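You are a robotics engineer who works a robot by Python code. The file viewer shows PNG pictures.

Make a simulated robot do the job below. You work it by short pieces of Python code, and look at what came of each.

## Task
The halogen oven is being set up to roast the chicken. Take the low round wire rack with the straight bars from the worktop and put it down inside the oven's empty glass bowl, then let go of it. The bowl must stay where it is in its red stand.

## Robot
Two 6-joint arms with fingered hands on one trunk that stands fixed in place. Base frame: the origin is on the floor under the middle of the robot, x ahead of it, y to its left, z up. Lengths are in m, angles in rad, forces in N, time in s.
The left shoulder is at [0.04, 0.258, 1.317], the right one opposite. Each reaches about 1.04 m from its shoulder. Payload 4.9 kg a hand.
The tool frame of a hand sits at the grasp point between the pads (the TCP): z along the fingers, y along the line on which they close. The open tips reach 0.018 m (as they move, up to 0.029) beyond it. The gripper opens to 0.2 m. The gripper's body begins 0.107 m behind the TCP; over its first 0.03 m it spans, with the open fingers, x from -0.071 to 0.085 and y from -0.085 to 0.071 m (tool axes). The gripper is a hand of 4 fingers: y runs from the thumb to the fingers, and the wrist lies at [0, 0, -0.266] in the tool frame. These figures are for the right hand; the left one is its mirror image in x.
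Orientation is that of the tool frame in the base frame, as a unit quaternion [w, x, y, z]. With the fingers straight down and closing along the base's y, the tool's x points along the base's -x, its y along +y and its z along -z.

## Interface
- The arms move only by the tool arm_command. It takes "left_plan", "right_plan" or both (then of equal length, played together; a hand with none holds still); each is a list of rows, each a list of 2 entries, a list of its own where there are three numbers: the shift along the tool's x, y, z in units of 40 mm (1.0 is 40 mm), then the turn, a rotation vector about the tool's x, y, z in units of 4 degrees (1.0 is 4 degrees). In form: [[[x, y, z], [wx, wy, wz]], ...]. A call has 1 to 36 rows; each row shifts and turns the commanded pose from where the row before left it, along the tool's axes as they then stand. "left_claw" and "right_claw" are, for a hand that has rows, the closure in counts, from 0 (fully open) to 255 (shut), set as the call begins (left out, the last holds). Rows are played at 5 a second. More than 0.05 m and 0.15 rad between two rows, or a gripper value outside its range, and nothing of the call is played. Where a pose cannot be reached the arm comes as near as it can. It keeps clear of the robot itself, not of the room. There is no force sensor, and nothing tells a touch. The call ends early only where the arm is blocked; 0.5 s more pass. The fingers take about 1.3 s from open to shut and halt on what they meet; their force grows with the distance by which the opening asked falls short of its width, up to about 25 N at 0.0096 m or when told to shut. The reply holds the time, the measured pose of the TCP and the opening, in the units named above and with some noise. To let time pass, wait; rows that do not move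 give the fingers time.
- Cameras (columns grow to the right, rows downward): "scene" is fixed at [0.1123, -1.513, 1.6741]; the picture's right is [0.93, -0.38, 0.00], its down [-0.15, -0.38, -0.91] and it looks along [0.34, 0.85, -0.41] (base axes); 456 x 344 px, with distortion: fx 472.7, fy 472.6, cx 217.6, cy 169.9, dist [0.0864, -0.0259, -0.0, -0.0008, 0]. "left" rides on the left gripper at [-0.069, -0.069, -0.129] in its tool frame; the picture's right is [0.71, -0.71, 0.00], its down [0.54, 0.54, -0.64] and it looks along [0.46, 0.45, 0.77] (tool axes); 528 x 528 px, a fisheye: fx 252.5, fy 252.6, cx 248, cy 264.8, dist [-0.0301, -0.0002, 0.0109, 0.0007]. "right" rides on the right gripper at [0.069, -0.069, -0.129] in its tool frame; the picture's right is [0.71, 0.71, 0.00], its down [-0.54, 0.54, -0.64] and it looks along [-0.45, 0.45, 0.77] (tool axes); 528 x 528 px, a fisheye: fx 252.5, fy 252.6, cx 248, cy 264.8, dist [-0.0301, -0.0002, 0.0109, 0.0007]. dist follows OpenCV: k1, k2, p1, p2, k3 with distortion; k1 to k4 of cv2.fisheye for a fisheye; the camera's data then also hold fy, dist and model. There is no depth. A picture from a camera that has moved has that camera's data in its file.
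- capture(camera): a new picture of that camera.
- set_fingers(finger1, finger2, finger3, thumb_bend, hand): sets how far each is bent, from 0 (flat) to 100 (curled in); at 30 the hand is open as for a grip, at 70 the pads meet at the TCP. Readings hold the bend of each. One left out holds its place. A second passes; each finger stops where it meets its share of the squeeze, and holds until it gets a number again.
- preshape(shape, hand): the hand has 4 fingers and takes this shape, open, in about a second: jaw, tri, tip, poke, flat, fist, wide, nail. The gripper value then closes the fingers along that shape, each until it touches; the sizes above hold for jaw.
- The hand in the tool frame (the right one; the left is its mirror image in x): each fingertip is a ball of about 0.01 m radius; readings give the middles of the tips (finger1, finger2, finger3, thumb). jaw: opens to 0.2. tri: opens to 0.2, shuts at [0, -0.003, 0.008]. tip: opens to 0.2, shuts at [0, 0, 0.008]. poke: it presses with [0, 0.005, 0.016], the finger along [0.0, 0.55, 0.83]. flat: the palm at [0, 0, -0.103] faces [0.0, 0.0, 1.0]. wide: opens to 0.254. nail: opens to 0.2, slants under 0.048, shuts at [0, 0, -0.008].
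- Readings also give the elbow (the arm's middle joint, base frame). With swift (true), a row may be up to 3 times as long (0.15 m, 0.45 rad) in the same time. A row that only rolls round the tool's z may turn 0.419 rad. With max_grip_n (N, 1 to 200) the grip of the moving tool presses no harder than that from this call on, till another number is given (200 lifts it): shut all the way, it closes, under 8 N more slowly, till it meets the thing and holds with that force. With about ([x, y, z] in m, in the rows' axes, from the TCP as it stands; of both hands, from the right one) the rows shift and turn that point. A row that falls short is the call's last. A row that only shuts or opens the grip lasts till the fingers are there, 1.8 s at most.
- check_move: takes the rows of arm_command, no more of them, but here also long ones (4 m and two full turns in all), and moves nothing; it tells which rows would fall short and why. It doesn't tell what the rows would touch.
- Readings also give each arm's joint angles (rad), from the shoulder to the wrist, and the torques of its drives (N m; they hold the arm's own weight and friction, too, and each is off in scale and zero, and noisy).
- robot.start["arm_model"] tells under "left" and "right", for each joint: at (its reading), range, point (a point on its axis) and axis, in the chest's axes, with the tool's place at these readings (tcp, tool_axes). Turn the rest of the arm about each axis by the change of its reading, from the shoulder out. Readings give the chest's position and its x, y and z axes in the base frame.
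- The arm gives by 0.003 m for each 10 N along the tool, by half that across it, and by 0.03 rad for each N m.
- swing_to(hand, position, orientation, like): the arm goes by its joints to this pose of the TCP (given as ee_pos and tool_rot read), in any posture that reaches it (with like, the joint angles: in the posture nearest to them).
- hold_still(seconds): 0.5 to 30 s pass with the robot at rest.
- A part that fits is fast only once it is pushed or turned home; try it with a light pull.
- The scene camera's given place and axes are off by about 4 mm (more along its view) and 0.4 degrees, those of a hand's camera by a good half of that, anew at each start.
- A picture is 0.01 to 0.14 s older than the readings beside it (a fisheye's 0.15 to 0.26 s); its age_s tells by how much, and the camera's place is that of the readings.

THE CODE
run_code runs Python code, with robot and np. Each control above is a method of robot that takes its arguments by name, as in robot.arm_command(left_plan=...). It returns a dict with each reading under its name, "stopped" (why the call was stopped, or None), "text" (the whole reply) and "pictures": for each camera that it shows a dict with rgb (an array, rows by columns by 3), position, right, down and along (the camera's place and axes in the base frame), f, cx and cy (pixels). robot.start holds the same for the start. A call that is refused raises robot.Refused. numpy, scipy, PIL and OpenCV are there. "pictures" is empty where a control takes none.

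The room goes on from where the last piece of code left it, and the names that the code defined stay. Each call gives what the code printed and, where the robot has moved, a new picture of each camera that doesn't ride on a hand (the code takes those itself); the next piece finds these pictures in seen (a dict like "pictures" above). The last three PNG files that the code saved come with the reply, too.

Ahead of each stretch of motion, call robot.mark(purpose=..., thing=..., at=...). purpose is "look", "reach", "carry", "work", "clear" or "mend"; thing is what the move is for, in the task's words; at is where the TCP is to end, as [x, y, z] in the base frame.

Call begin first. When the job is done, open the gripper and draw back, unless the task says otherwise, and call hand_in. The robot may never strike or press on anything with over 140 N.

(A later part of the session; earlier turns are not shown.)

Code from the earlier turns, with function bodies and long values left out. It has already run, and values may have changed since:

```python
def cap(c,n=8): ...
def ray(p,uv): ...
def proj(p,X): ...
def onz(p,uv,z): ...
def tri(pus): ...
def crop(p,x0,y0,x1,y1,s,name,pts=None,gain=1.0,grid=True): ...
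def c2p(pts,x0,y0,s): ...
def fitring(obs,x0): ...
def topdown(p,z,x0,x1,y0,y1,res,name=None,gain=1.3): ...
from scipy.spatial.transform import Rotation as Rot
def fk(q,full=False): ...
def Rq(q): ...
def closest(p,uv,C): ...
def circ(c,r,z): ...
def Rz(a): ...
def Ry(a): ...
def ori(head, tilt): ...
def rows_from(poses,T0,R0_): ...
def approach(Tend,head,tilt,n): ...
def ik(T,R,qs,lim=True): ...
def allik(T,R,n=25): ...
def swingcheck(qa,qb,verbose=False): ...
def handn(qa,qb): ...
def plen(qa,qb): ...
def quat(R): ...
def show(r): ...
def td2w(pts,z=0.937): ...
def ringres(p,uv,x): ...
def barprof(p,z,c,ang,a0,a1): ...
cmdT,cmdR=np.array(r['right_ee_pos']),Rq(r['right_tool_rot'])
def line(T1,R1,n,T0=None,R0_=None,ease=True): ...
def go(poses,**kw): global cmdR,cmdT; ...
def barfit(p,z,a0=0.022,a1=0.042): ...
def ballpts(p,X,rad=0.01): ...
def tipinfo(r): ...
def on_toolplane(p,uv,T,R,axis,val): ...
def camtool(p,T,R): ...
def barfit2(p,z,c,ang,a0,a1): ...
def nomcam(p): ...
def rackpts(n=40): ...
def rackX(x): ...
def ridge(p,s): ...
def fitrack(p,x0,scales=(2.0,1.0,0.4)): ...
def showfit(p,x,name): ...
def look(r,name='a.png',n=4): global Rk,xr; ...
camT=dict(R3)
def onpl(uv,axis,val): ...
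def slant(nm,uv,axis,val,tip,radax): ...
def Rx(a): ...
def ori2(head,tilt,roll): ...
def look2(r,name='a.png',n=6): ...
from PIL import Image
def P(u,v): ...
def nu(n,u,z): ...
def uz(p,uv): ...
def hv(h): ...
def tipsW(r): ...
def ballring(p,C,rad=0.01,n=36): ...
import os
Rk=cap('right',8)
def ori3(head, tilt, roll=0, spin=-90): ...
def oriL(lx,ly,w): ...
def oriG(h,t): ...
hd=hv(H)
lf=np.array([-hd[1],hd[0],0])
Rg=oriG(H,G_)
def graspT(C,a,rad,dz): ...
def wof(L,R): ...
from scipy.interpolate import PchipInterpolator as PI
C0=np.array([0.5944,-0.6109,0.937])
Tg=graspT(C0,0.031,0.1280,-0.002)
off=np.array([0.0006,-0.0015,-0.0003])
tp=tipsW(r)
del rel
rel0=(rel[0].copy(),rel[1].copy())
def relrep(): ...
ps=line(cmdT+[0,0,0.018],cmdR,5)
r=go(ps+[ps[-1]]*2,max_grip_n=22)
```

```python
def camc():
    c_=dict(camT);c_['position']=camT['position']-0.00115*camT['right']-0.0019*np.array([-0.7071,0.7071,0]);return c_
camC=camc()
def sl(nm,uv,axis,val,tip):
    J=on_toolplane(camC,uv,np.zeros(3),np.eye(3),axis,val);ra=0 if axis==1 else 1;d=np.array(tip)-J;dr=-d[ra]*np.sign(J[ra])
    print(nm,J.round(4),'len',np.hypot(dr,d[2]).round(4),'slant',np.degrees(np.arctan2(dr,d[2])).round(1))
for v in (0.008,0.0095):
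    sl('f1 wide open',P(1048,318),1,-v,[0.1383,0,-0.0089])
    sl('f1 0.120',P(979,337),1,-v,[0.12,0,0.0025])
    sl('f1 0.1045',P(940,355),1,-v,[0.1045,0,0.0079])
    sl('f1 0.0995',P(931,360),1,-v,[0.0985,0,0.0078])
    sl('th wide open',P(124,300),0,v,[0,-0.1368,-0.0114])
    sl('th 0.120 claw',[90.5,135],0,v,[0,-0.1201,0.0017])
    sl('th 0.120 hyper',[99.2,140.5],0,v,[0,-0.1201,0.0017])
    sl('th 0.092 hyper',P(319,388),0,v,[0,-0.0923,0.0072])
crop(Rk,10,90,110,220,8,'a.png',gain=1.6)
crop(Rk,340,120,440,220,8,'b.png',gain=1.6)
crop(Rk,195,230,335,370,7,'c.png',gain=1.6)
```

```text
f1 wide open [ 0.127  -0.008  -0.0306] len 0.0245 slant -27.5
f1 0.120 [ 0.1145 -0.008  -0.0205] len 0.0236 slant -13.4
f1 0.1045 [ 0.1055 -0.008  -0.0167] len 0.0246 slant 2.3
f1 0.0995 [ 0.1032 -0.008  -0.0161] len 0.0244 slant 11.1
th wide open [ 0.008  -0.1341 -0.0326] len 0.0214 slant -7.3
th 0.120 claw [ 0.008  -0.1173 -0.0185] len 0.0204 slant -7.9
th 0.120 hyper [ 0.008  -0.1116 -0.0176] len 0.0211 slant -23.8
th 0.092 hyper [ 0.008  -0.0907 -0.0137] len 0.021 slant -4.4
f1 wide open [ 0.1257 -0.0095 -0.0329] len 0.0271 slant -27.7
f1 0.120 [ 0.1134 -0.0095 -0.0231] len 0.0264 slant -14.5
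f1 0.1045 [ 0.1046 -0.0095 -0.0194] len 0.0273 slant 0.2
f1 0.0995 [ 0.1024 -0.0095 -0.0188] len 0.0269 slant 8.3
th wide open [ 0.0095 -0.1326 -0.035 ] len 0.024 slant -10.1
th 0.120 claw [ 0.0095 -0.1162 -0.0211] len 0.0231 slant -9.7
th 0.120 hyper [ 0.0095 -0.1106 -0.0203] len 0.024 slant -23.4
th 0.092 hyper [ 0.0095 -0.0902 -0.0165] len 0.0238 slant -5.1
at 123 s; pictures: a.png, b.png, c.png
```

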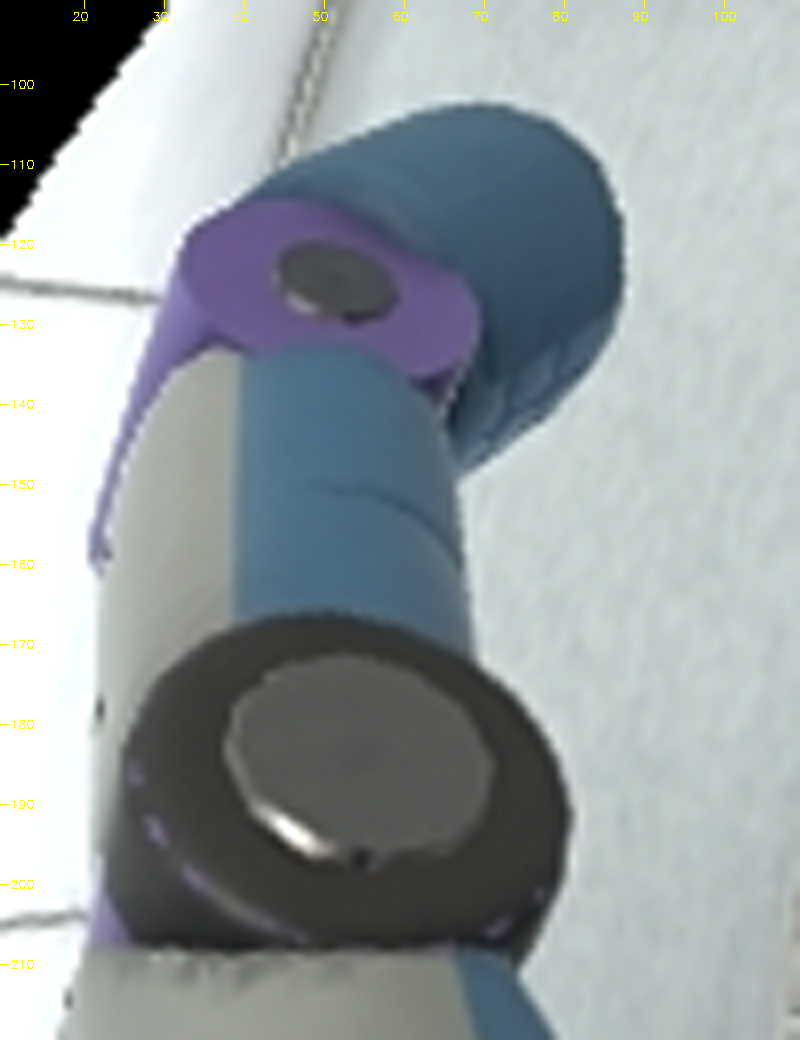

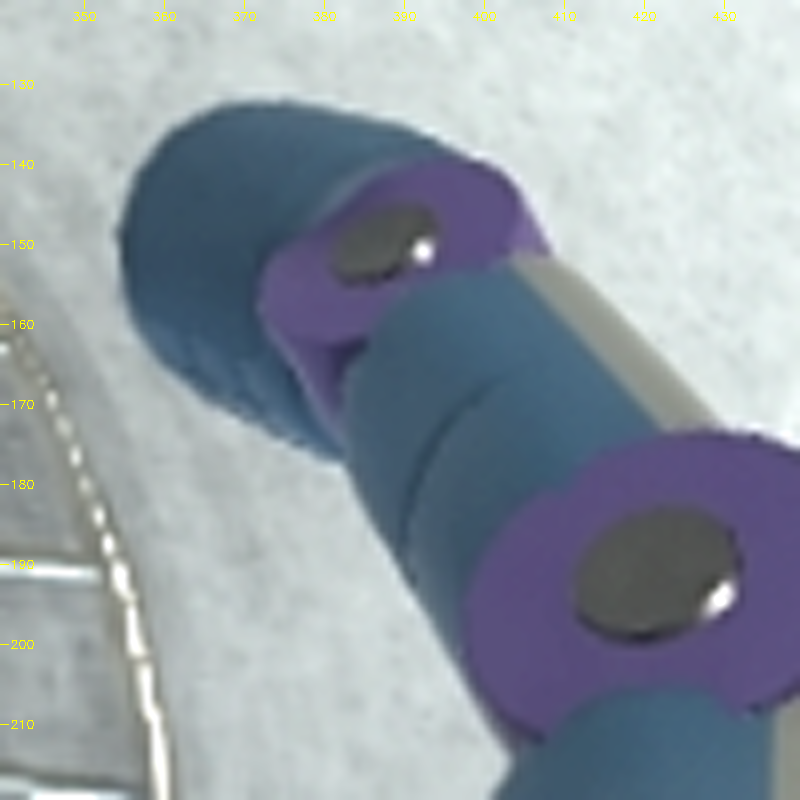

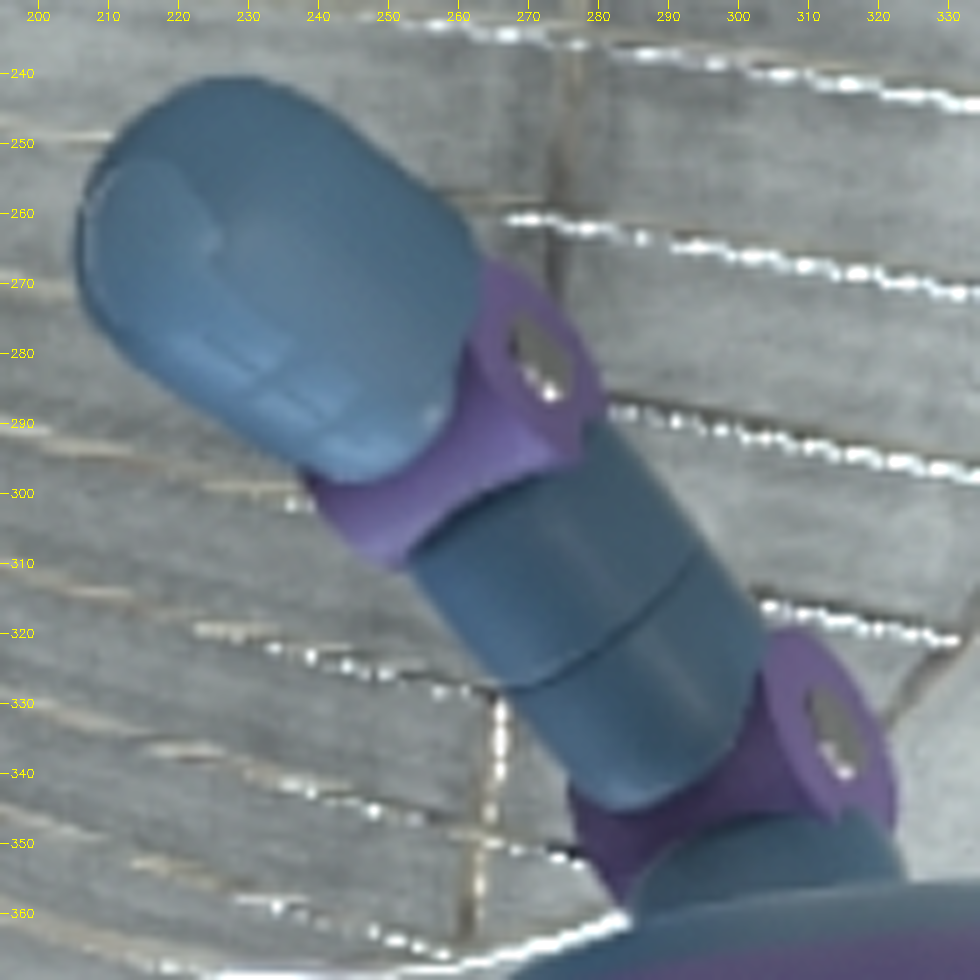

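```python
C0=np.array([0.6107-0.0004+0.0002,-0.6078-0.0024,0.937])
H=64.5;G_=34.5;hd=hv(H);lf=np.array([-hd[1],hd[0],0])
TH=np.array([0.0005,-0.1368,-0.0114])
al=np.degrees(np.arctan2(0.008+0.0114,0.1368+0.106))
RXa=Rot.from_euler('x',-al,degrees=True).as_matrix()
def oriG(h,t): return ori(h,t)@RXa
Rg=oriG(H,G_);print(al,'th->f2',(Rg@np.array([0,0.2428,0.0194])).round(4),(-lf*0.2436).round(4))
def graspT(C,a,rad,dz): return C-a*hd+np.sqrt(rad**2-a*a)*lf+[0,0,dz]-Rg@TH
Tg=graspT(C0,0.029,0.1275,-0.0025);Tp=graspT(C0,0.034,0.133,0.034);print(Tg,Tp)
def leanof(R):
    zl=R[:,2];return np.degrees(np.arccos(-zl[2]))*zl[:2]/np.linalg.norm(zl[:2])
L0,L1=leanof(cmdR),leanof(Rg);w0=wof(L0,cmdR)%360;w1=wof(L1,Rg)%360;print(L0,w0,L1,w1)
kn=[0,2,5,12,23,29,34]
TT=PI(kn,[cmdT,cmdT+[0,0.001,0.03],[0.578,-0.592,1.028],[0.592,-0.612,1.045],Tp+[0,0.004,0.055],Tp+[0,0,0.027],Tp])
ss=PI(kn,[0,0.01,0.10,0.41,0.87,0.99,1.0])
path=[(TT(i),oriL(*(L0+(L1-L0)*ss(i)),w0+(w1-w0)*ss(i))) for i in range(1,35)]
q=np.array(r['right_joint angles']);Rp=cmdR
for i,(T,R) in enumerate(path):
    q,e=ik(T,R,q);st=np.linalg.norm(Rot.from_matrix(Rp.T@R).as_rotvec());Rp=R
    if i%3==0 or e>1e-4 or st>0.149: print(i+1,T.round(3),q.round(2),round(e,4),round(st,3))
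q,e=ik(Tg,Rg,q);print('grasp',q.round(2),e)
carry=[(Tg+[0,0,0.02],oriG(H,G_)),(np.array((0.62,-0.625,1.04)),oriG(59,34)),(np.array((0.655,-0.57,1.125)),oriG(46,34)),(np.array((0.715,-0.48,1.165)),oriG(30,33)),(np.array((0.795,-0.36,1.175)),oriG(11,29)),(np.array((0.872,-0.268,1.18)),oriG(0,24)),(np.array((0.872,-0.268,1.12)),oriG(0,19)),(np.array((0.872,-0.268,1.0)),oriG(0,17))]
for T,R in carry:
    q,e=ik(T,R,q);print(T.round(3),q.round(2),round(e,4))
res=robot.check_move(right_plan=rows_from(path[1::2]+[(Tg,Rg)]+carry,cmdT,cmdR));print(res['text'][:600])
```

```text
4.568293727881921 th->f2 [ 0.2198 -0.1049 -0.    ] [ 0.2199 -0.1049 -0.    ]
[ 0.60978951 -0.64215387  0.93383108] [ 0.60364522 -0.64476284  0.97033108]
[  8.0261301  -32.22997172] 200.11470682289004 [19.20246594 28.97927312] 63.08082771170371
1 [ 0.57  -0.584  0.969] [ 0.32  0.6   0.    1.76  0.97 -2.44 -1.1 ] 0.0 0.008
4 [ 0.575 -0.589  1.018] [ 0.4   0.68  0.    1.77  1.24 -2.59 -0.83] 0.0 0.092
7 [ 0.583 -0.598  1.036] [ 0.45  0.78  0.    1.72  1.44 -2.55 -0.54] 0.0 0.115
10 [ 0.589 -0.606  1.044] [ 0.47  0.88  0.    1.64  1.58 -2.42 -0.27] 0.0 0.13
13 [ 0.593 -0.615  1.045] [ 0.48  0.95  0.    1.55  1.7  -2.28 -0.05] 0.0 0.121
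16 [ 0.598 -0.624  1.042] [ 0.49  1.    0.    1.44  1.81 -2.17  0.16] 0.0 0.129
19 [ 0.601 -0.633  1.036] [ 0.51  1.02  0.    1.31  1.91 -2.1   0.37] 0.0 0.119
22 [ 0.603 -0.639  1.028] [ 0.54  1.01  0.    1.19  2.   -2.08  0.55] 0.0 0.092
25 [ 0.604 -0.643  1.018] [ 0.56  1.    0.    1.1   2.06 -2.07  0.68] 0.0 0.072
28 [ 0.604 -0.645  1.003] [ 0.57  0.99  0.    1.02  2.09 -2.06  0.76] 0.0 0.041
31 [ 0.604 -0.645  0.987] [ 0.56  0.97  0.    0.99  2.08 -2.04  0.75] 0.0 0.008
34 [ 0.604 -0.645  0.97 ] [ 0.55  0.96  0.    0.97  2.06 -2.01  0.72] 0.0 0.001
grasp [ 0.56  0.91  0.    0.9   1.98 -1.96  0.64] 7.944460536202875e-11
[ 0.61  -0.642  0.954] [ 0.57  0.93  0.    0.93  2.01 -2.    0.68] 0.0
[ 0.62  -0.625  1.04 ] [ 0.57  1.    0.    1.13  2.09 -2.03  0.97] 0.0
[ 0.655 -0.57   1.125] [ 0.64  0.98  0.    1.36  1.99 -2.03  1.41] 0.0
[ 0.715 -0.48   1.165] [ 0.8   0.69  0.    1.5   1.67 -2.21  1.91] 0.0
[ 0.795 -0.36   1.175] [ 0.99  0.22  0.    1.37  1.1  -2.36  2.24] 0.0
[ 0.872 -0.268  1.18 ] [ 1.28 -0.02  0.    0.84  0.63 -2.11  2.29] 0.0
[ 0.872 -0.268  1.12 ] [ 1.28 -0.02  0.    0.7   0.59 -2.03  2.25] 0.0
[ 0.872 -0.268  1.   ] [ 1.18 -0.02  0.    0.6   0.47 -1.79  2.15] 0.0
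every row is in reach
right fingertips at the last pose, as now bent (base frame): [[0.97, -0.272, 1.023], [0.866, -0.249, 1.026], [0.738, -0.27, 0.969], [0.873, -0.133, 1.002]]
at 123 s; pictures: scene
```

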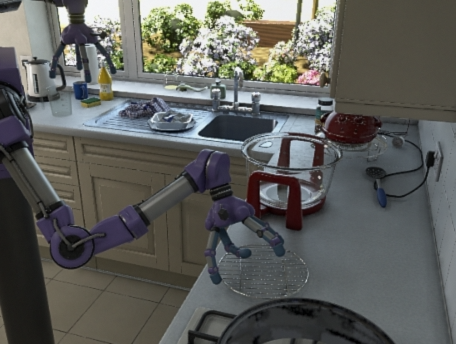

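```python
robot.mark(purpose="mend",thing="low round wire rack",at=[float(v) for v in Tg])
r=go(path[:5])
r=go(path[5:12],right_claw=0,max_grip_n=20)
r=robot.set_fingers(finger3=88,hand='right');show(r)
pw=cap('right',4)
r=go(path[12:]+[path[-1]]*2)
if 'rel' in globals(): del rel
xr=np.array([0.6105,-0.612,0.9375,-25.5,0,0])
look2(r,'a.png',8)
crop(Rk,10,90,120,220,6,'b.png',gain=1.4)
crop(pw,10,90,120,220,6,'c.png',gain=1.4)
Image.fromarray(np.hstack([np.array(Image.open(f)) for f in ('c.png','b.png')])).save('b.png');os.remove('c.png')
```

```text
t 124.1 stopped None pos [0.5788, -0.5937, 1.0271] rot [0.063, -0.052, 0.97, -0.227] gap 0.1541 fingers bend [35.0, 88.0, 10.0, 0.0]
 tips [[0.0973, -0.0001, 0.0075], [0.0, -0.021, -0.0282], [-0.1387, 0.0003, -0.0086], [0.0008, -0.1368, -0.0114]]
 q [0.433, 0.709, 0.0, 1.735, 1.316, -2.594, -0.733] tau [22.19, 14.05, 0.08, 8.46, -0.78, -0.67, -0.06]
 err [ 0.0008 -0.0017 -0.0009] [ 0.31  0.32 -0.32]
t 126.0 stopped None pos [0.5928, -0.6146, 1.0449] rot [0.122, 0.309, 0.943, -0.023] gap 0.2529 wide bend [11.0, 12.0, 11.0, 0.0]
 tips [[0.1368, 0.0002, -0.0092], [-0.0008, 0.1372, -0.0085], [-0.1381, 0.0002, -0.009], [0.0008, -0.1368, -0.0114]]
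 q [0.49, 0.922, 0.0, 1.566, 1.653, -2.321, -0.133] tau [20.85, 17.8, -0.25, 7.73, -0.38, 0.03, -0.13]
 err [ 0.0008 -0.0026 -0.0001] [ 0.3   0.09 -0.19]
t 127.3 stopped None pos [0.5928, -0.6146, 1.045] rot [0.122, 0.308, 0.943, -0.023] gap 0.179 fingers bend [11.0, 12.0, 33.0, 0.0]
 tips [[0.1368, 0.0002, -0.0092], [-0.0008, 0.1372, -0.0085], [-0.1027, -0.0005, 0.0092], [0.0008, -0.1368, -0.0114]]
 q [0.49, 0.922, 0.0, 1.566, 1.653, -2.321, -0.134] tau [21.11, 17.28, -0.26, 7.39, -0.23, -0.02, -0.09]
t 132.2 stopped None pos [0.6049, -0.6475, 0.9701] rot [-0.128, 0.814, 0.497, 0.272] gap 0.1791 fingers bend [11.0, 12.0, 88.0, 0.0]
 tips [[0.1368, 0.0002, -0.0092], [-0.0008, 0.1372, -0.0085], [0.0212, -0.0006, -0.0269], [0.0008, -0.1368, -0.0114]]
 q [0.574, 0.949, 0.0, 0.939, 2.049, -2.026, 0.712] tau [20.97, 20.97, -0.13, 9.19, 0.98, 0.64, 0.04]
 err [ 0.0013 -0.0027 -0.0002] [ 0.32  0.07 -0.19]
 rack [  0.6133  -0.6116   0.9361 -25.6658  -0.337   -0.1266] score 9.78
 tips in rack frame f2 [ 0.1444 -0.0479  0.0481] th [-0.1291 -0.0356  0.036 ] f1 [0.0085 0.0709 0.1197]
   f1 d [0.0378 0.0608 0.1195] radius 0.0714 above plane 0.1197
   f2 d [ 0.1092 -0.1055  0.049 ] radius 0.1521 above plane 0.0481
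   f3 d [-0.0099 -0.0328  0.0681] radius 0.0345 above plane 0.068
   th d [-0.132   0.024   0.0353] radius 0.134 above plane 0.036
   rack normal [-0.004  0.005  1.   ]
at 132 s; pictures: scene, a.png, b.png
```

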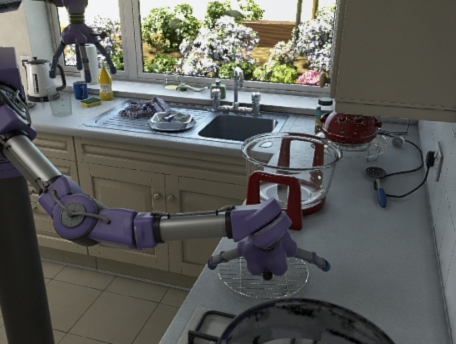

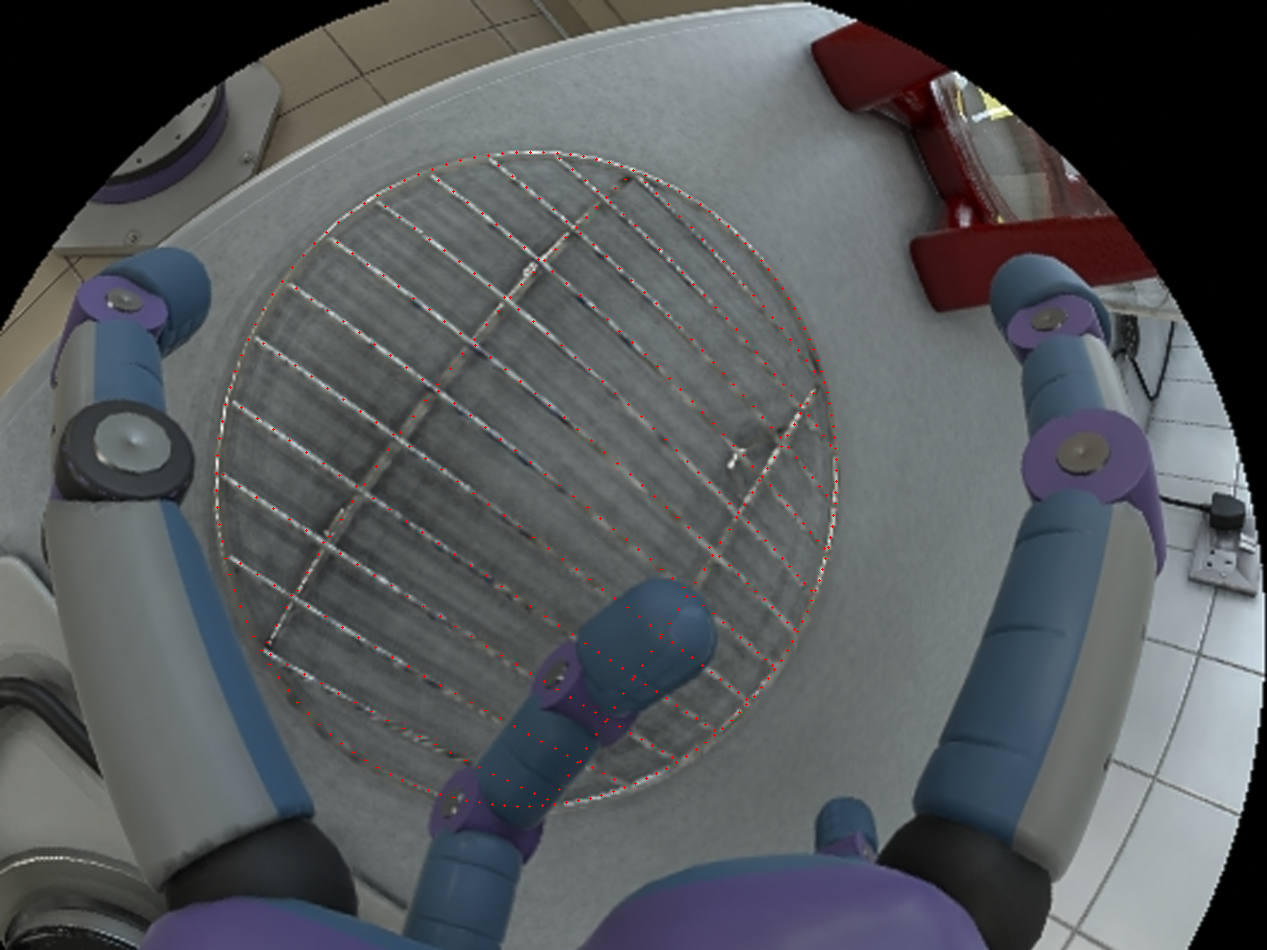

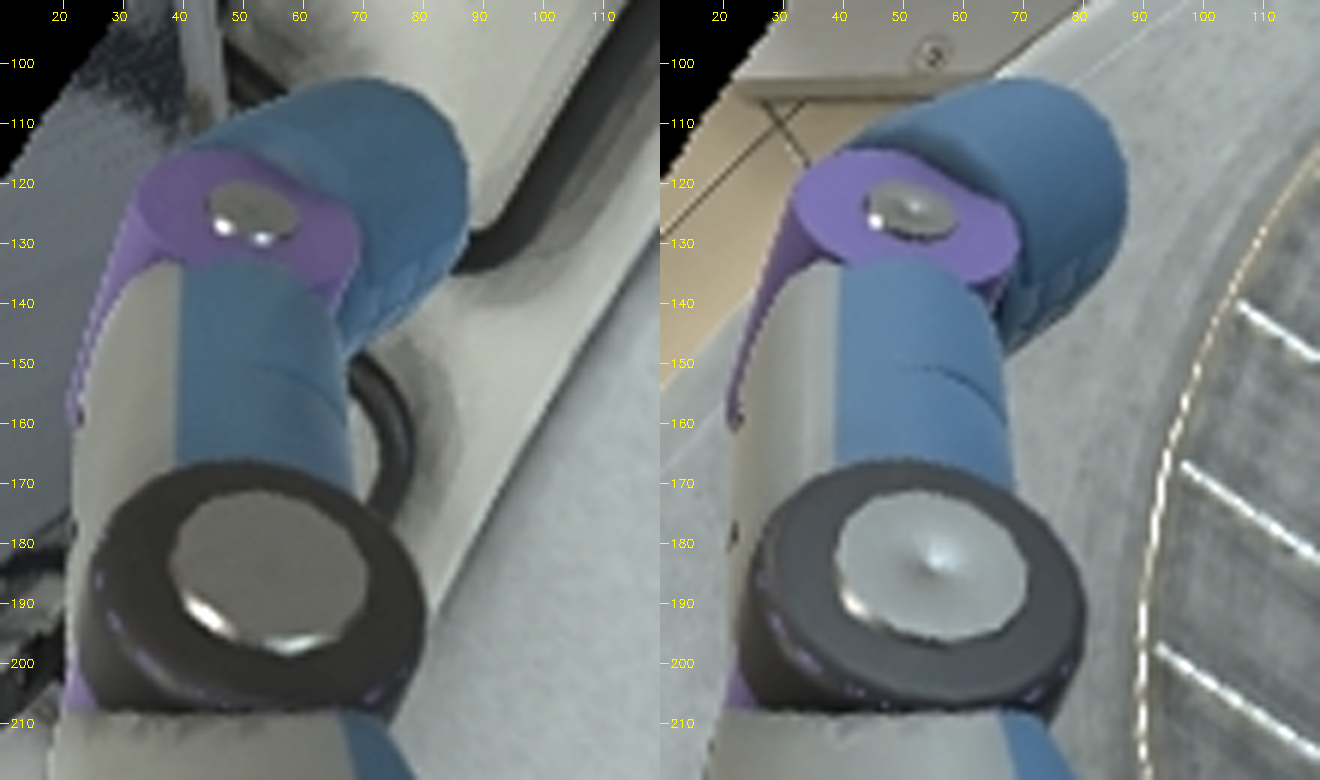

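```python
C0=np.array([0.6113,-0.6102,0.937])
Tg=graspT(C0,0.030,0.1285,-0.003);print(Tg)
off=np.array([0.0010,-0.0016,-0.0004])
ps=line(Tg-off,Rg,7)
r=go(ps+[ps[-1]]*2)
del rel
look2(r,'a.png',10)
def tiprep(ks=((1,'f2'),(3,'th'))):
    tp=tipsW(r)
    for k,nm in ks:
        d=tp[k]-C0;print(nm,'along',(d@hd).round(4),'left',(d@lf).round(4),'z',d[2].round(4),'rad',np.hypot(*d[:2]).round(4))
tiprep();Rpre=Rk
crop(Rk,40,80,130,170,9,'b.png',gain=1.4)
```

```text
[ 0.60944521 -0.642716    0.93333108]
t 134.5 stopped None pos [0.6086, -0.6436, 0.9354] rot [-0.127, 0.814, 0.498, 0.271] gap 0.1791 fingers bend [11.0, 12.0, 88.0, 0.0]
 tips [[0.1368, 0.0002, -0.0092], [-0.0008, 0.1372, -0.0085], [0.0205, -0.0002, -0.0291], [0.0008, -0.1368, -0.0114]]
 q [0.569, 0.908, 0.0, 0.887, 1.983, -1.969, 0.634] tau [20.35, 20.44, 0.05, 8.61, 0.69, 0.38, 0.02]
 err [ 0.0002 -0.0025  0.0017] [ 0.13  0.09 -0.12]
 rack [  0.6138  -0.6107   0.9381 -25.7549  -0.2866  -0.1078] score 9.31
 tips in rack frame f2 [ 0.1458 -0.0432  0.0117] th [-0.1276 -0.0318 -0.0009] f1 [0.0095 0.0754 0.0826]
   f1 d [0.041  0.0641 0.0825] radius 0.076 above plane 0.0826
   f2 d [ 0.1125 -0.1022  0.0125] radius 0.1521 above plane 0.0117
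   f3 d [-0.0072 -0.0314  0.0328] radius 0.0323 above plane 0.0328
   th d [-0.1288  0.0268 -0.0015] radius 0.1315 above plane -0.0009
   rack normal [-0.004  0.004  1.   ]
f2 along -0.0433 left -0.148 z 0.0136 rad 0.1542
th along -0.0306 left 0.1253 z -0.0004 rad 0.129
at 134 s; pictures: scene, a.png, b.png
```

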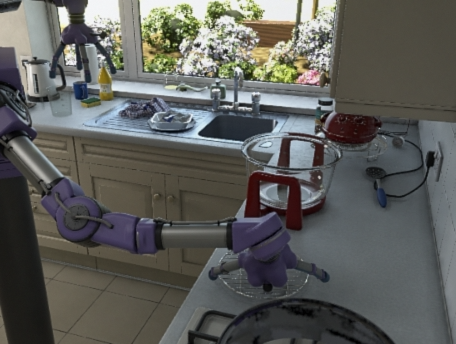

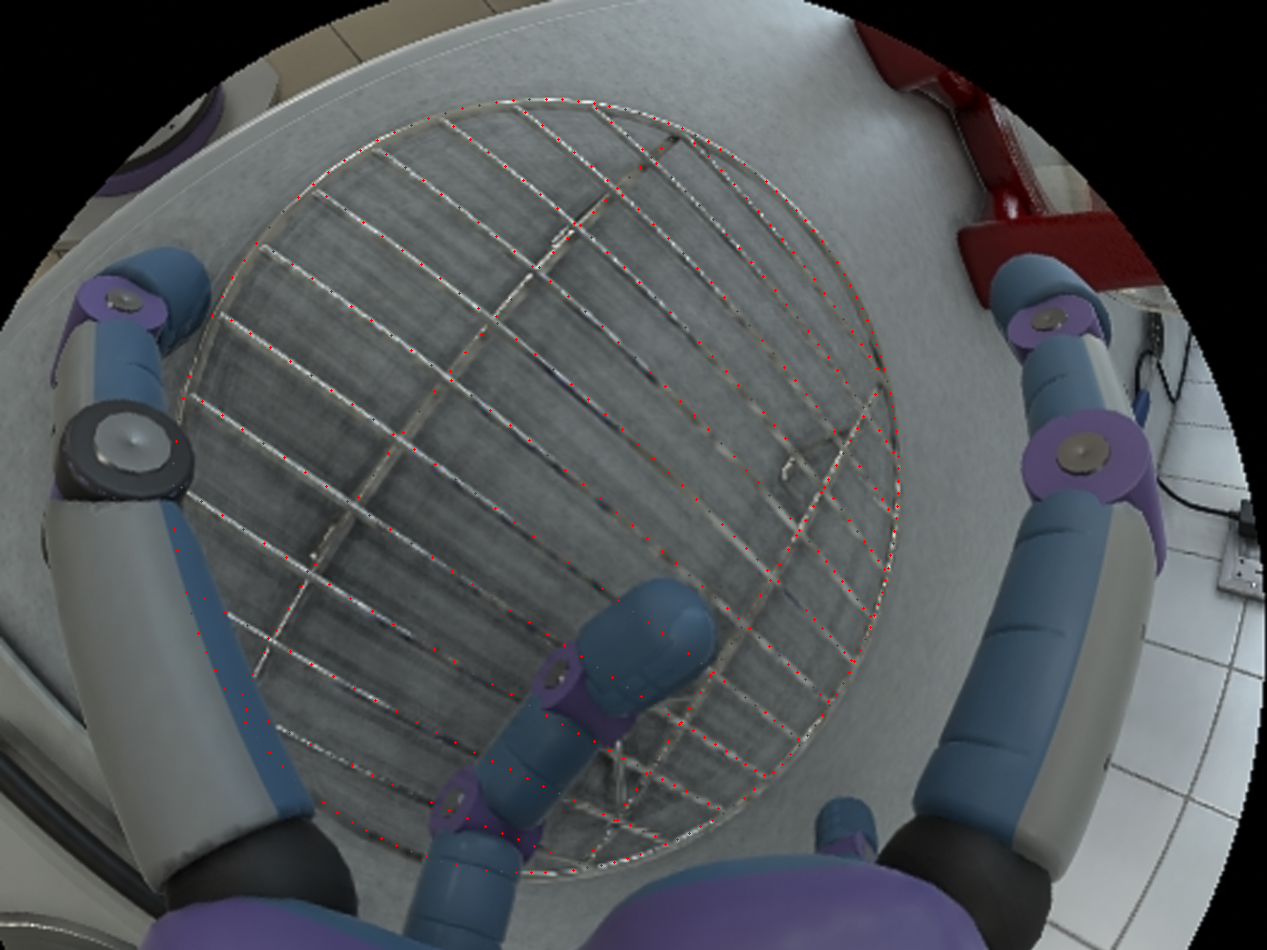

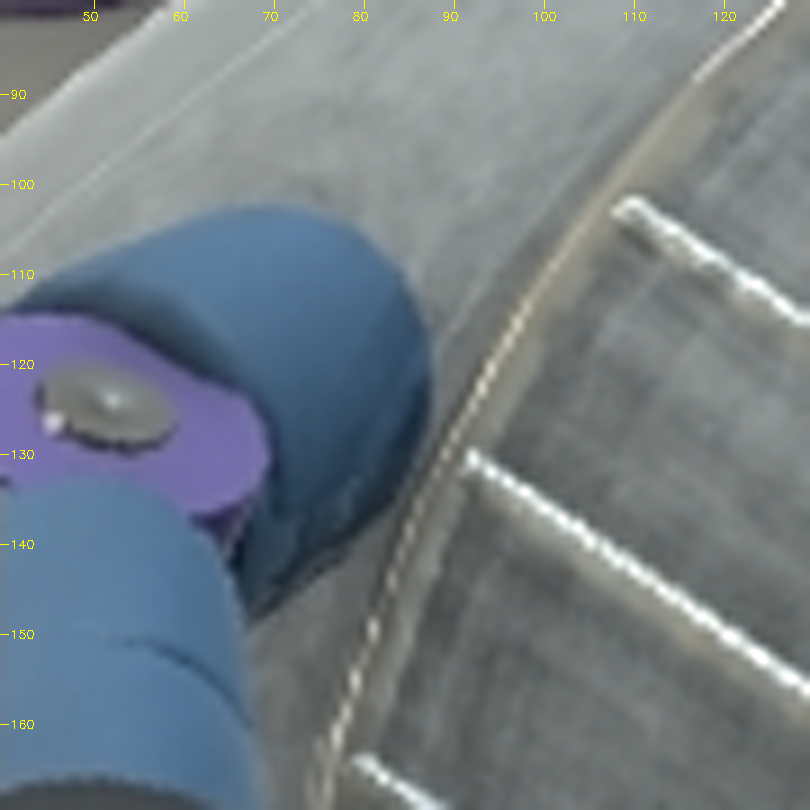

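```python
r=go(line(cmdT+[0,0,-0.0025],cmdR,2))
r=robot.set_fingers(finger2=35,hand='right');show(r)
r=robot.hold_still(seconds=1.5);show(r)
del rel
look2(r,'a.png',8);tiprep()
crop(Rk,40,80,130,170,9,'b.png',gain=1.4)
```

```text
t 135.4 stopped None pos [0.6074, -0.6437, 0.9321] rot [-0.126, 0.814, 0.499, 0.27] gap 0.1791 fingers bend [11.0, 12.0, 89.0, 0.0]
 tips [[0.1368, 0.0002, -0.0092], [-0.0008, 0.1372, -0.0085], [0.0227, 0.0001, -0.0292], [0.0008, -0.1368, -0.0114]]
 q [0.564, 0.909, 0.0, 0.888, 1.979, -1.965, 0.63] tau [19.77, 18.59, 0.06, 7.94, 0.83, 0.29, -0.03]
 err [-0.001  -0.0026  0.0009] [-0.05  0.11 -0.04]
t 136.7 stopped None pos [0.6078, -0.6434, 0.9324] rot [-0.126, 0.814, 0.498, 0.271] gap 0.179 fingers bend [11.0, 32.0, 89.0, 0.0]
 tips [[0.1368, 0.0002, -0.0092], [0.0004, 0.1057, 0.0064], [0.0219, 0.0008, -0.0294], [0.0008, -0.1368, -0.0114]]
 q [0.562, 0.909, 0.0, 0.89, 1.981, -1.962, 0.63] tau [18.78, 19.34, -0.42, 7.84, 0.63, -0.01, 0.05]
t 138.2 stopped None pos [0.608, -0.6435, 0.9356] rot [-0.124, 0.814, 0.5, 0.269] gap 0.1801 fingers bend [11.0, 33.0, 87.0, 0.0]
 tips [[0.1368, 0.0002, -0.0092], [-0.0008, 0.1031, 0.0086], [0.0196, 0.0005, -0.0275], [0.0002, -0.1383, -0.0135]]
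 q [0.564, 0.909, 0.0, 0.895, 1.977, -1.962, 0.632] tau [17.59, 18.02, -0.22, 7.05, 0.44, -0.15, 0.1]
 rack [  0.6085  -0.6106   0.9411 -23.8434  -0.3117   1.9811] score 8.91
 tips in rack frame f2 [ 0.1162 -0.0339 -0.0056] th [-0.1261 -0.0276 -0.0019] f1 [0.0158 0.0804 0.0762]
   f1 d [0.0454 0.0649 0.079 ] radius 0.0819 above plane 0.0762
   f2 d [ 0.0927 -0.0779 -0.0061] radius 0.1211 above plane -0.0056
   f3 d [-0.0017 -0.0314  0.0282] radius 0.0306 above plane 0.0292
   th d [-0.1264  0.0258 -0.0035] radius 0.129 above plane -0.0019
   rack normal [-0.019 -0.029  0.999]
f2 along -0.0319 left -0.1148 z -0.002 rad 0.1192
th along -0.0327 left 0.1276 z 0.0006 rad 0.1317
at 138 s; pictures: scene, a.png, b.png
```

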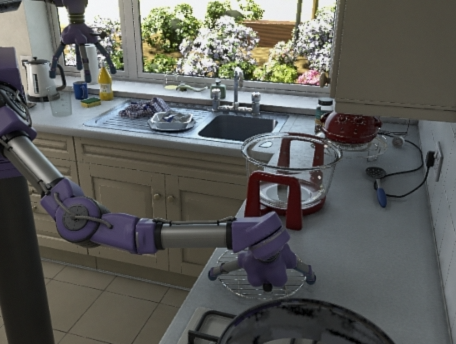

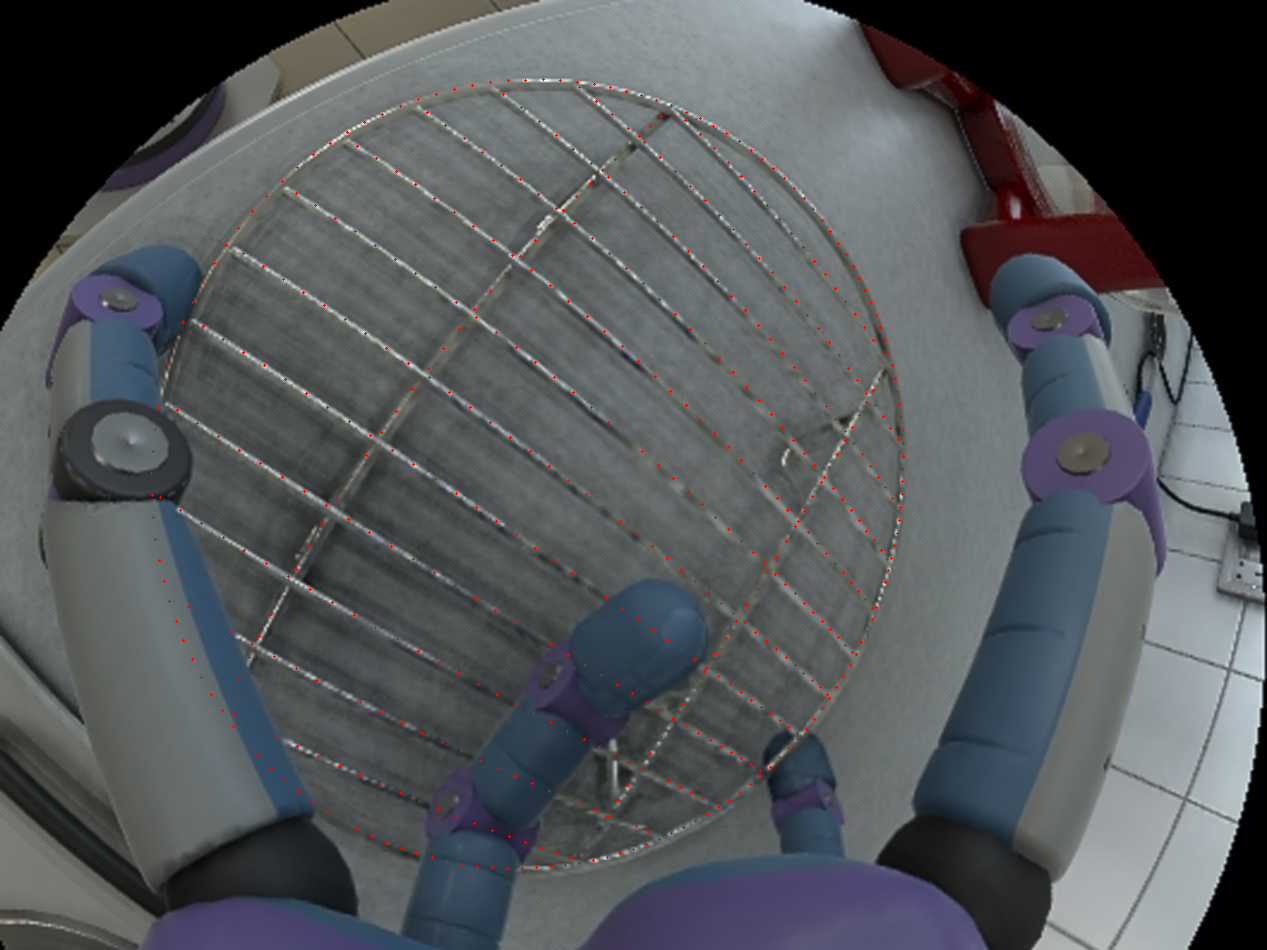

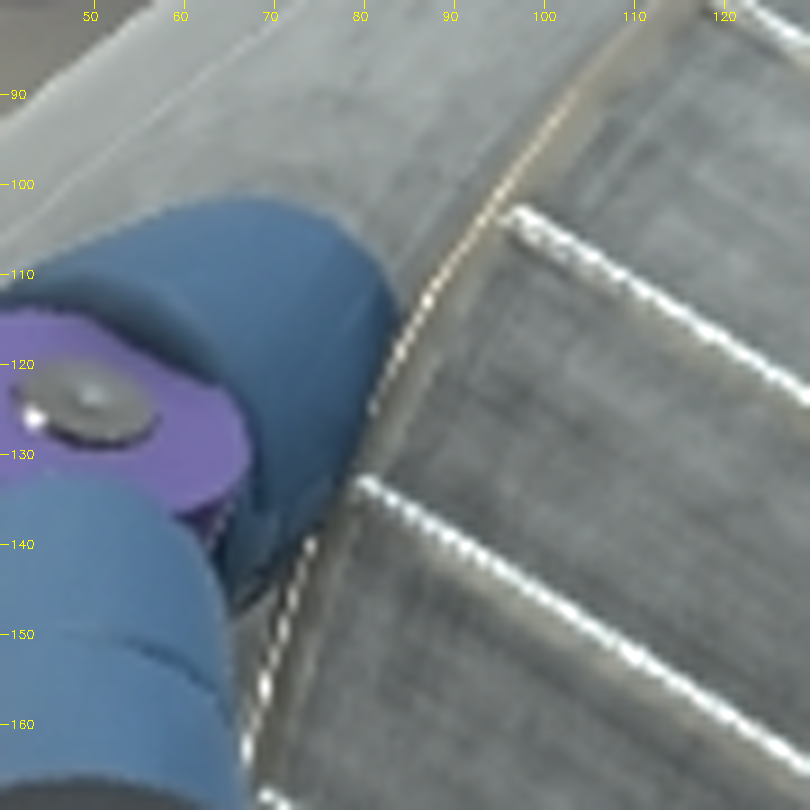

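```python
robot.mark(purpose="carry",thing="low round wire rack",at=[0.872,-0.268,1.0])
rel0=(rel[0].copy(),rel[1].copy())
def relrep():
    Rg_=Rq(r['right_tool_rot'])
    d=Rg_@(rel[0]-rel0[0]);rv=np.degrees(Rg_@Rot.from_matrix(rel[1]@rel0[1].T).as_rotvec())
    h_=Rg_@np.array([1,0,0]);h_[2]=0;h_/=np.linalg.norm(h_);l_=np.array([-h_[1],h_[0],0])
    print(' in-hand shift along/left/up',np.round([d@h_,d@l_,d[2]],4),'turn about along/left/up',np.round([rv@h_,rv@l_,rv[2]],2))
ps=line(cmdT+[0,0,0.022],cmdR,6)
r=go(ps+[ps[-1]]*2)
look2(r,'a.png',8);relrep()
```

```text
t 139.8 stopped None pos [0.6091, -0.6438, 0.9521] rot [-0.128, 0.814, 0.498, 0.271] gap 0.1789 fingers bend [11.0, 35.0, 88.0, 0.0]
 tips [[0.1368, 0.0002, -0.0092], [0.0002, 0.0967, 0.0081], [0.0211, 0.0007, -0.0288], [-0.0002, -0.1361, -0.0126]]
 q [0.572, 0.925, 0.0, 0.916, 2.012, -1.997, 0.677] tau [21.58, 20.08, 0.03, 8.51, 1.1, 0.5, -0.03]
 err [ 0.0007 -0.0027 -0.0011] [ 0.23  0.15 -0.09]
 rack [  0.6078  -0.6063   0.9376 -25.2707  -0.4072   0.0364] score 9.14
 tips in rack frame f2 [ 0.1143 -0.0335  0.0131] th [-0.1193 -0.0337  0.0172] f1 [0.0183 0.0741 0.0996]
   f1 d [0.0475 0.0594 0.0998] radius 0.0763 above plane 0.0996
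   f2 d [ 0.089  -0.079   0.0139] radius 0.1191 above plane 0.0131
   f3 d [ 0.0005 -0.0359  0.0501] radius 0.0361 above plane 0.05
   th d [-0.1224  0.0205  0.0163] radius 0.124 above plane 0.0172
   rack normal [-0.007  0.002  1.   ]
 in-hand shift along/left/up [ 0.0033  0.0037 -0.0203] turn about along/left/up [-0.43  2.41 -1.34]
at 140 s; pictures: scene, a.png
```

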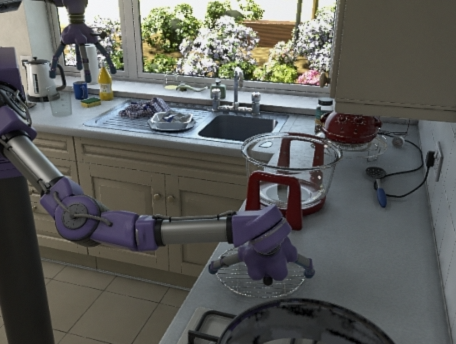

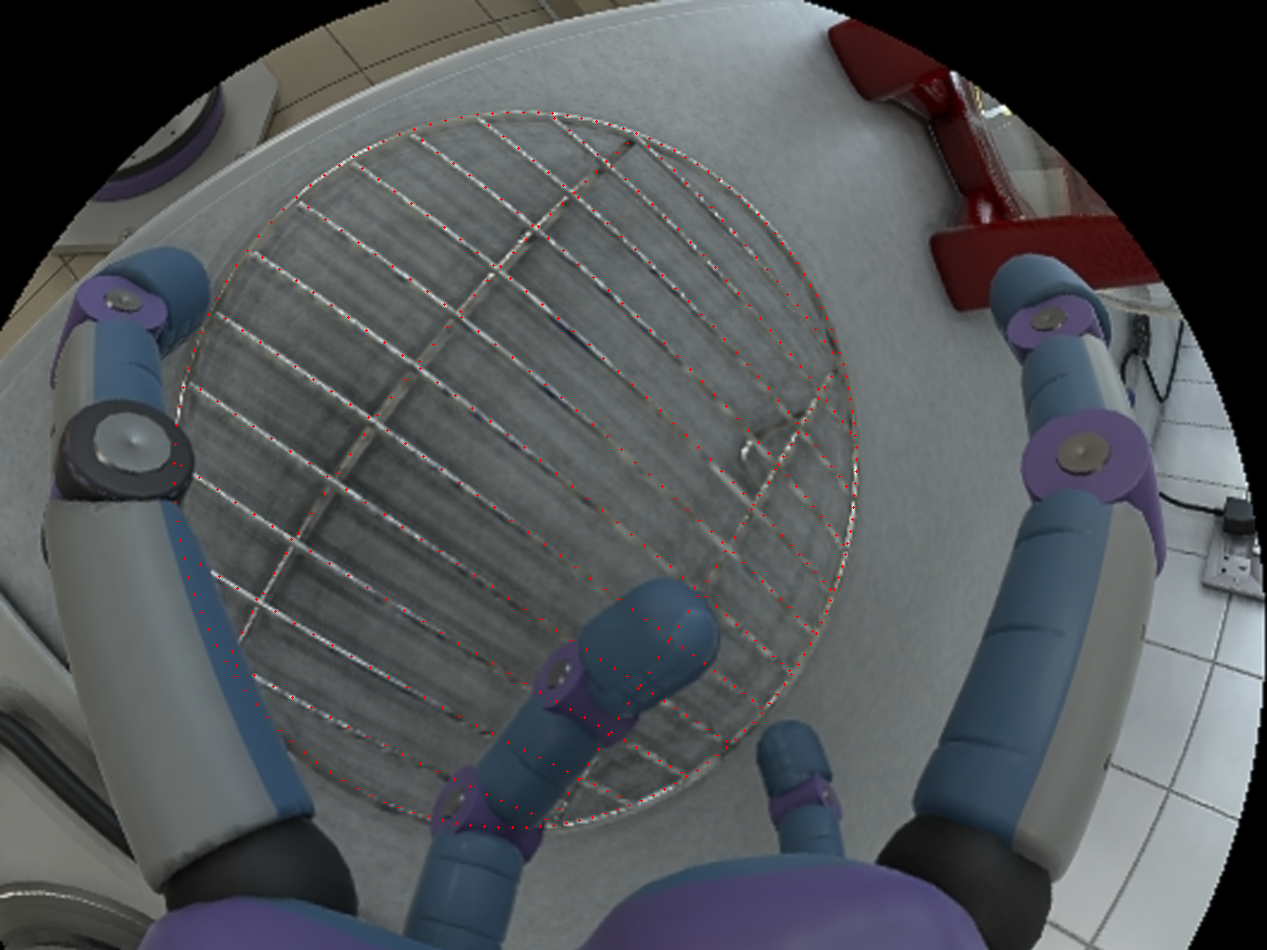

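```python
robot.mark(purpose="mend",thing="low round wire rack",at=[0.604,-0.638,0.934])
r=robot.set_fingers(finger2=27,finger3=100,hand='right');show(r)
del rel
look2(r,'a.png',8)
```

```text
t 141.1 stopped None pos [0.609, -0.6437, 0.9521] rot [-0.128, 0.814, 0.498, 0.271] gap 0.1789 fingers bend [11.0, 30.0, 96.0, 0.0]
 tips [[0.1368, 0.0002, -0.0092], [-0.0007, 0.1107, 0.0071], [0.027, 0.0002, -0.0467], [-0.0002, -0.1361, -0.0126]]
 q [0.572, 0.925, 0.0, 0.916, 2.012, -1.998, 0.677] tau [21.54, 20.44, -0.08, 8.83, 1.04, 0.58, -0.02]
 rack [  0.6079  -0.6063   0.9378 -25.2676  -0.3784   0.0368] score 9.31
 tips in rack frame f2 [ 0.1279 -0.0356  0.0141] th [-0.1196 -0.0338  0.017 ] f1 [0.018  0.074  0.0995]
   f1 d [0.0472 0.0594 0.0996] radius 0.0761 above plane 0.0995
   f2 d [ 0.1004 -0.0868  0.0149] radius 0.1328 above plane 0.0141
   f3 d [-0.0038 -0.0399  0.068 ] radius 0.0401 above plane 0.0679
   th d [-0.1227  0.0205  0.0162] radius 0.1243 above plane 0.017
   rack normal [-0.006  0.002  1.   ]
at 141 s; pictures: scene, a.png
```

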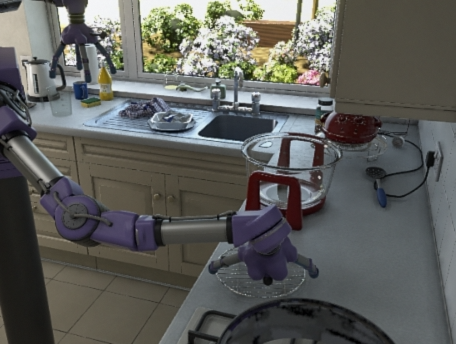

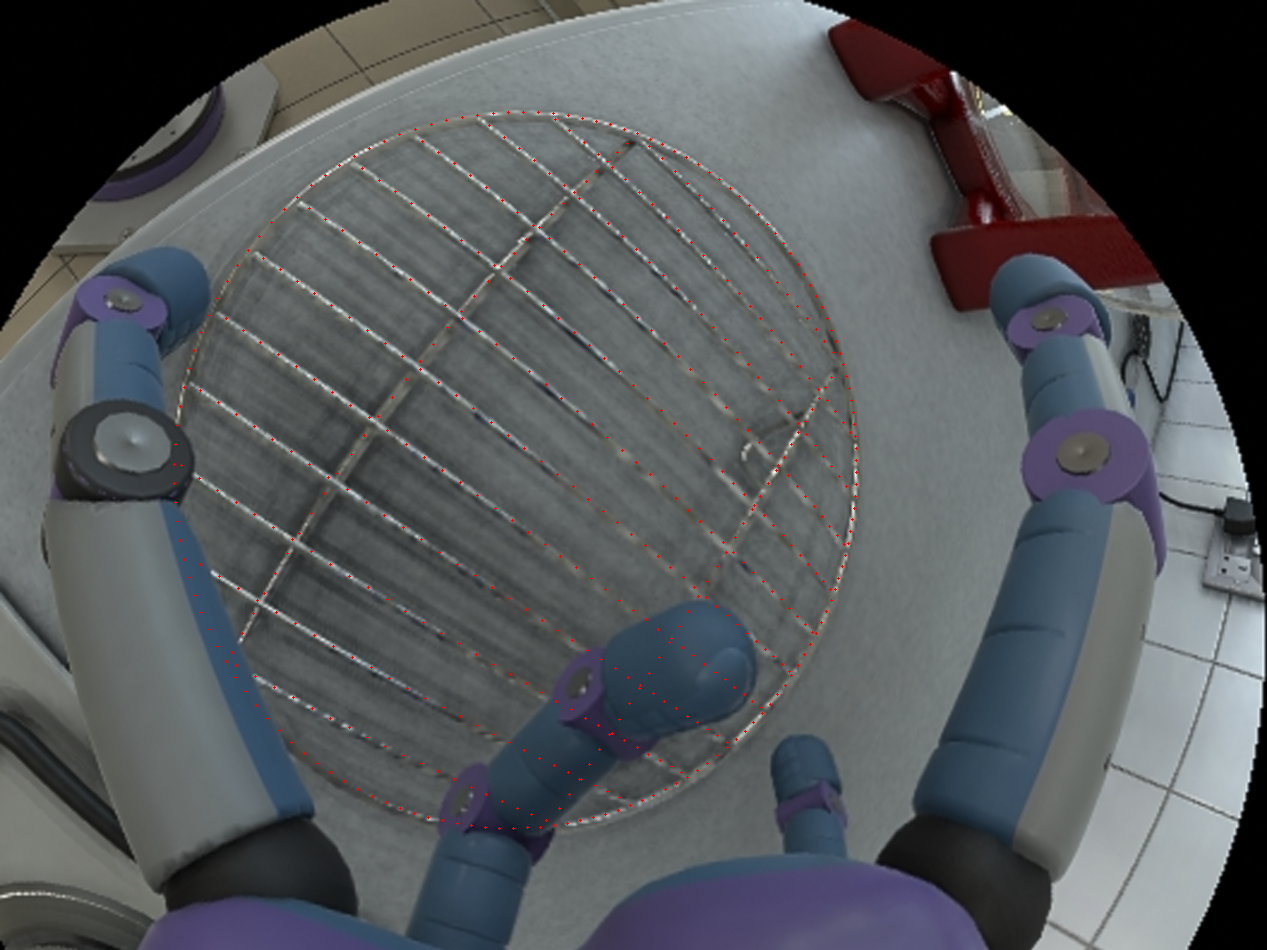

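```python
r=robot.hold_still(seconds=0.8);show(r)
Rk=cap('right',8)
crop(Rk,165,235,335,385,7,'a.png',gain=1.5)
for nm,uv in (('PIP@88',P(452,803)),('PIP@96',P(462,797)),('DIP@88',P(555,675)),('DIP@96',P(580,682))):
    print(nm,on_toolplane(camC,uv,np.zeros(3),np.eye(3),1,-0.0105 if nm[0]=='P' else -0.0095).round(4))
```

```text
t 141.9 stopped None pos [0.609, -0.6437, 0.9521] rot [-0.128, 0.814, 0.498, 0.271] gap 0.1789 fingers bend [11.0, 27.0, 100.0, 0.0]
 tips [[0.1368, 0.0002, -0.0092], [0.0, 0.1136, 0.0058], [0.026, 0.0004, -0.0567], [-0.0002, -0.1361, -0.0126]]
 q [0.572, 0.925, 0.0, 0.916, 2.012, -1.998, 0.677] tau [21.18, 20.79, 0.02, 8.74, 1.05, 0.63, -0.05]
PIP@88 [-0.0407 -0.0105 -0.0478]
PIP@96 [-0.0363 -0.0105 -0.048 ]
DIP@88 [-0.0057 -0.0095 -0.0274]
DIP@96 [ 0.0029 -0.0095 -0.036 ]
at 142 s; pictures: scene, a.png
```

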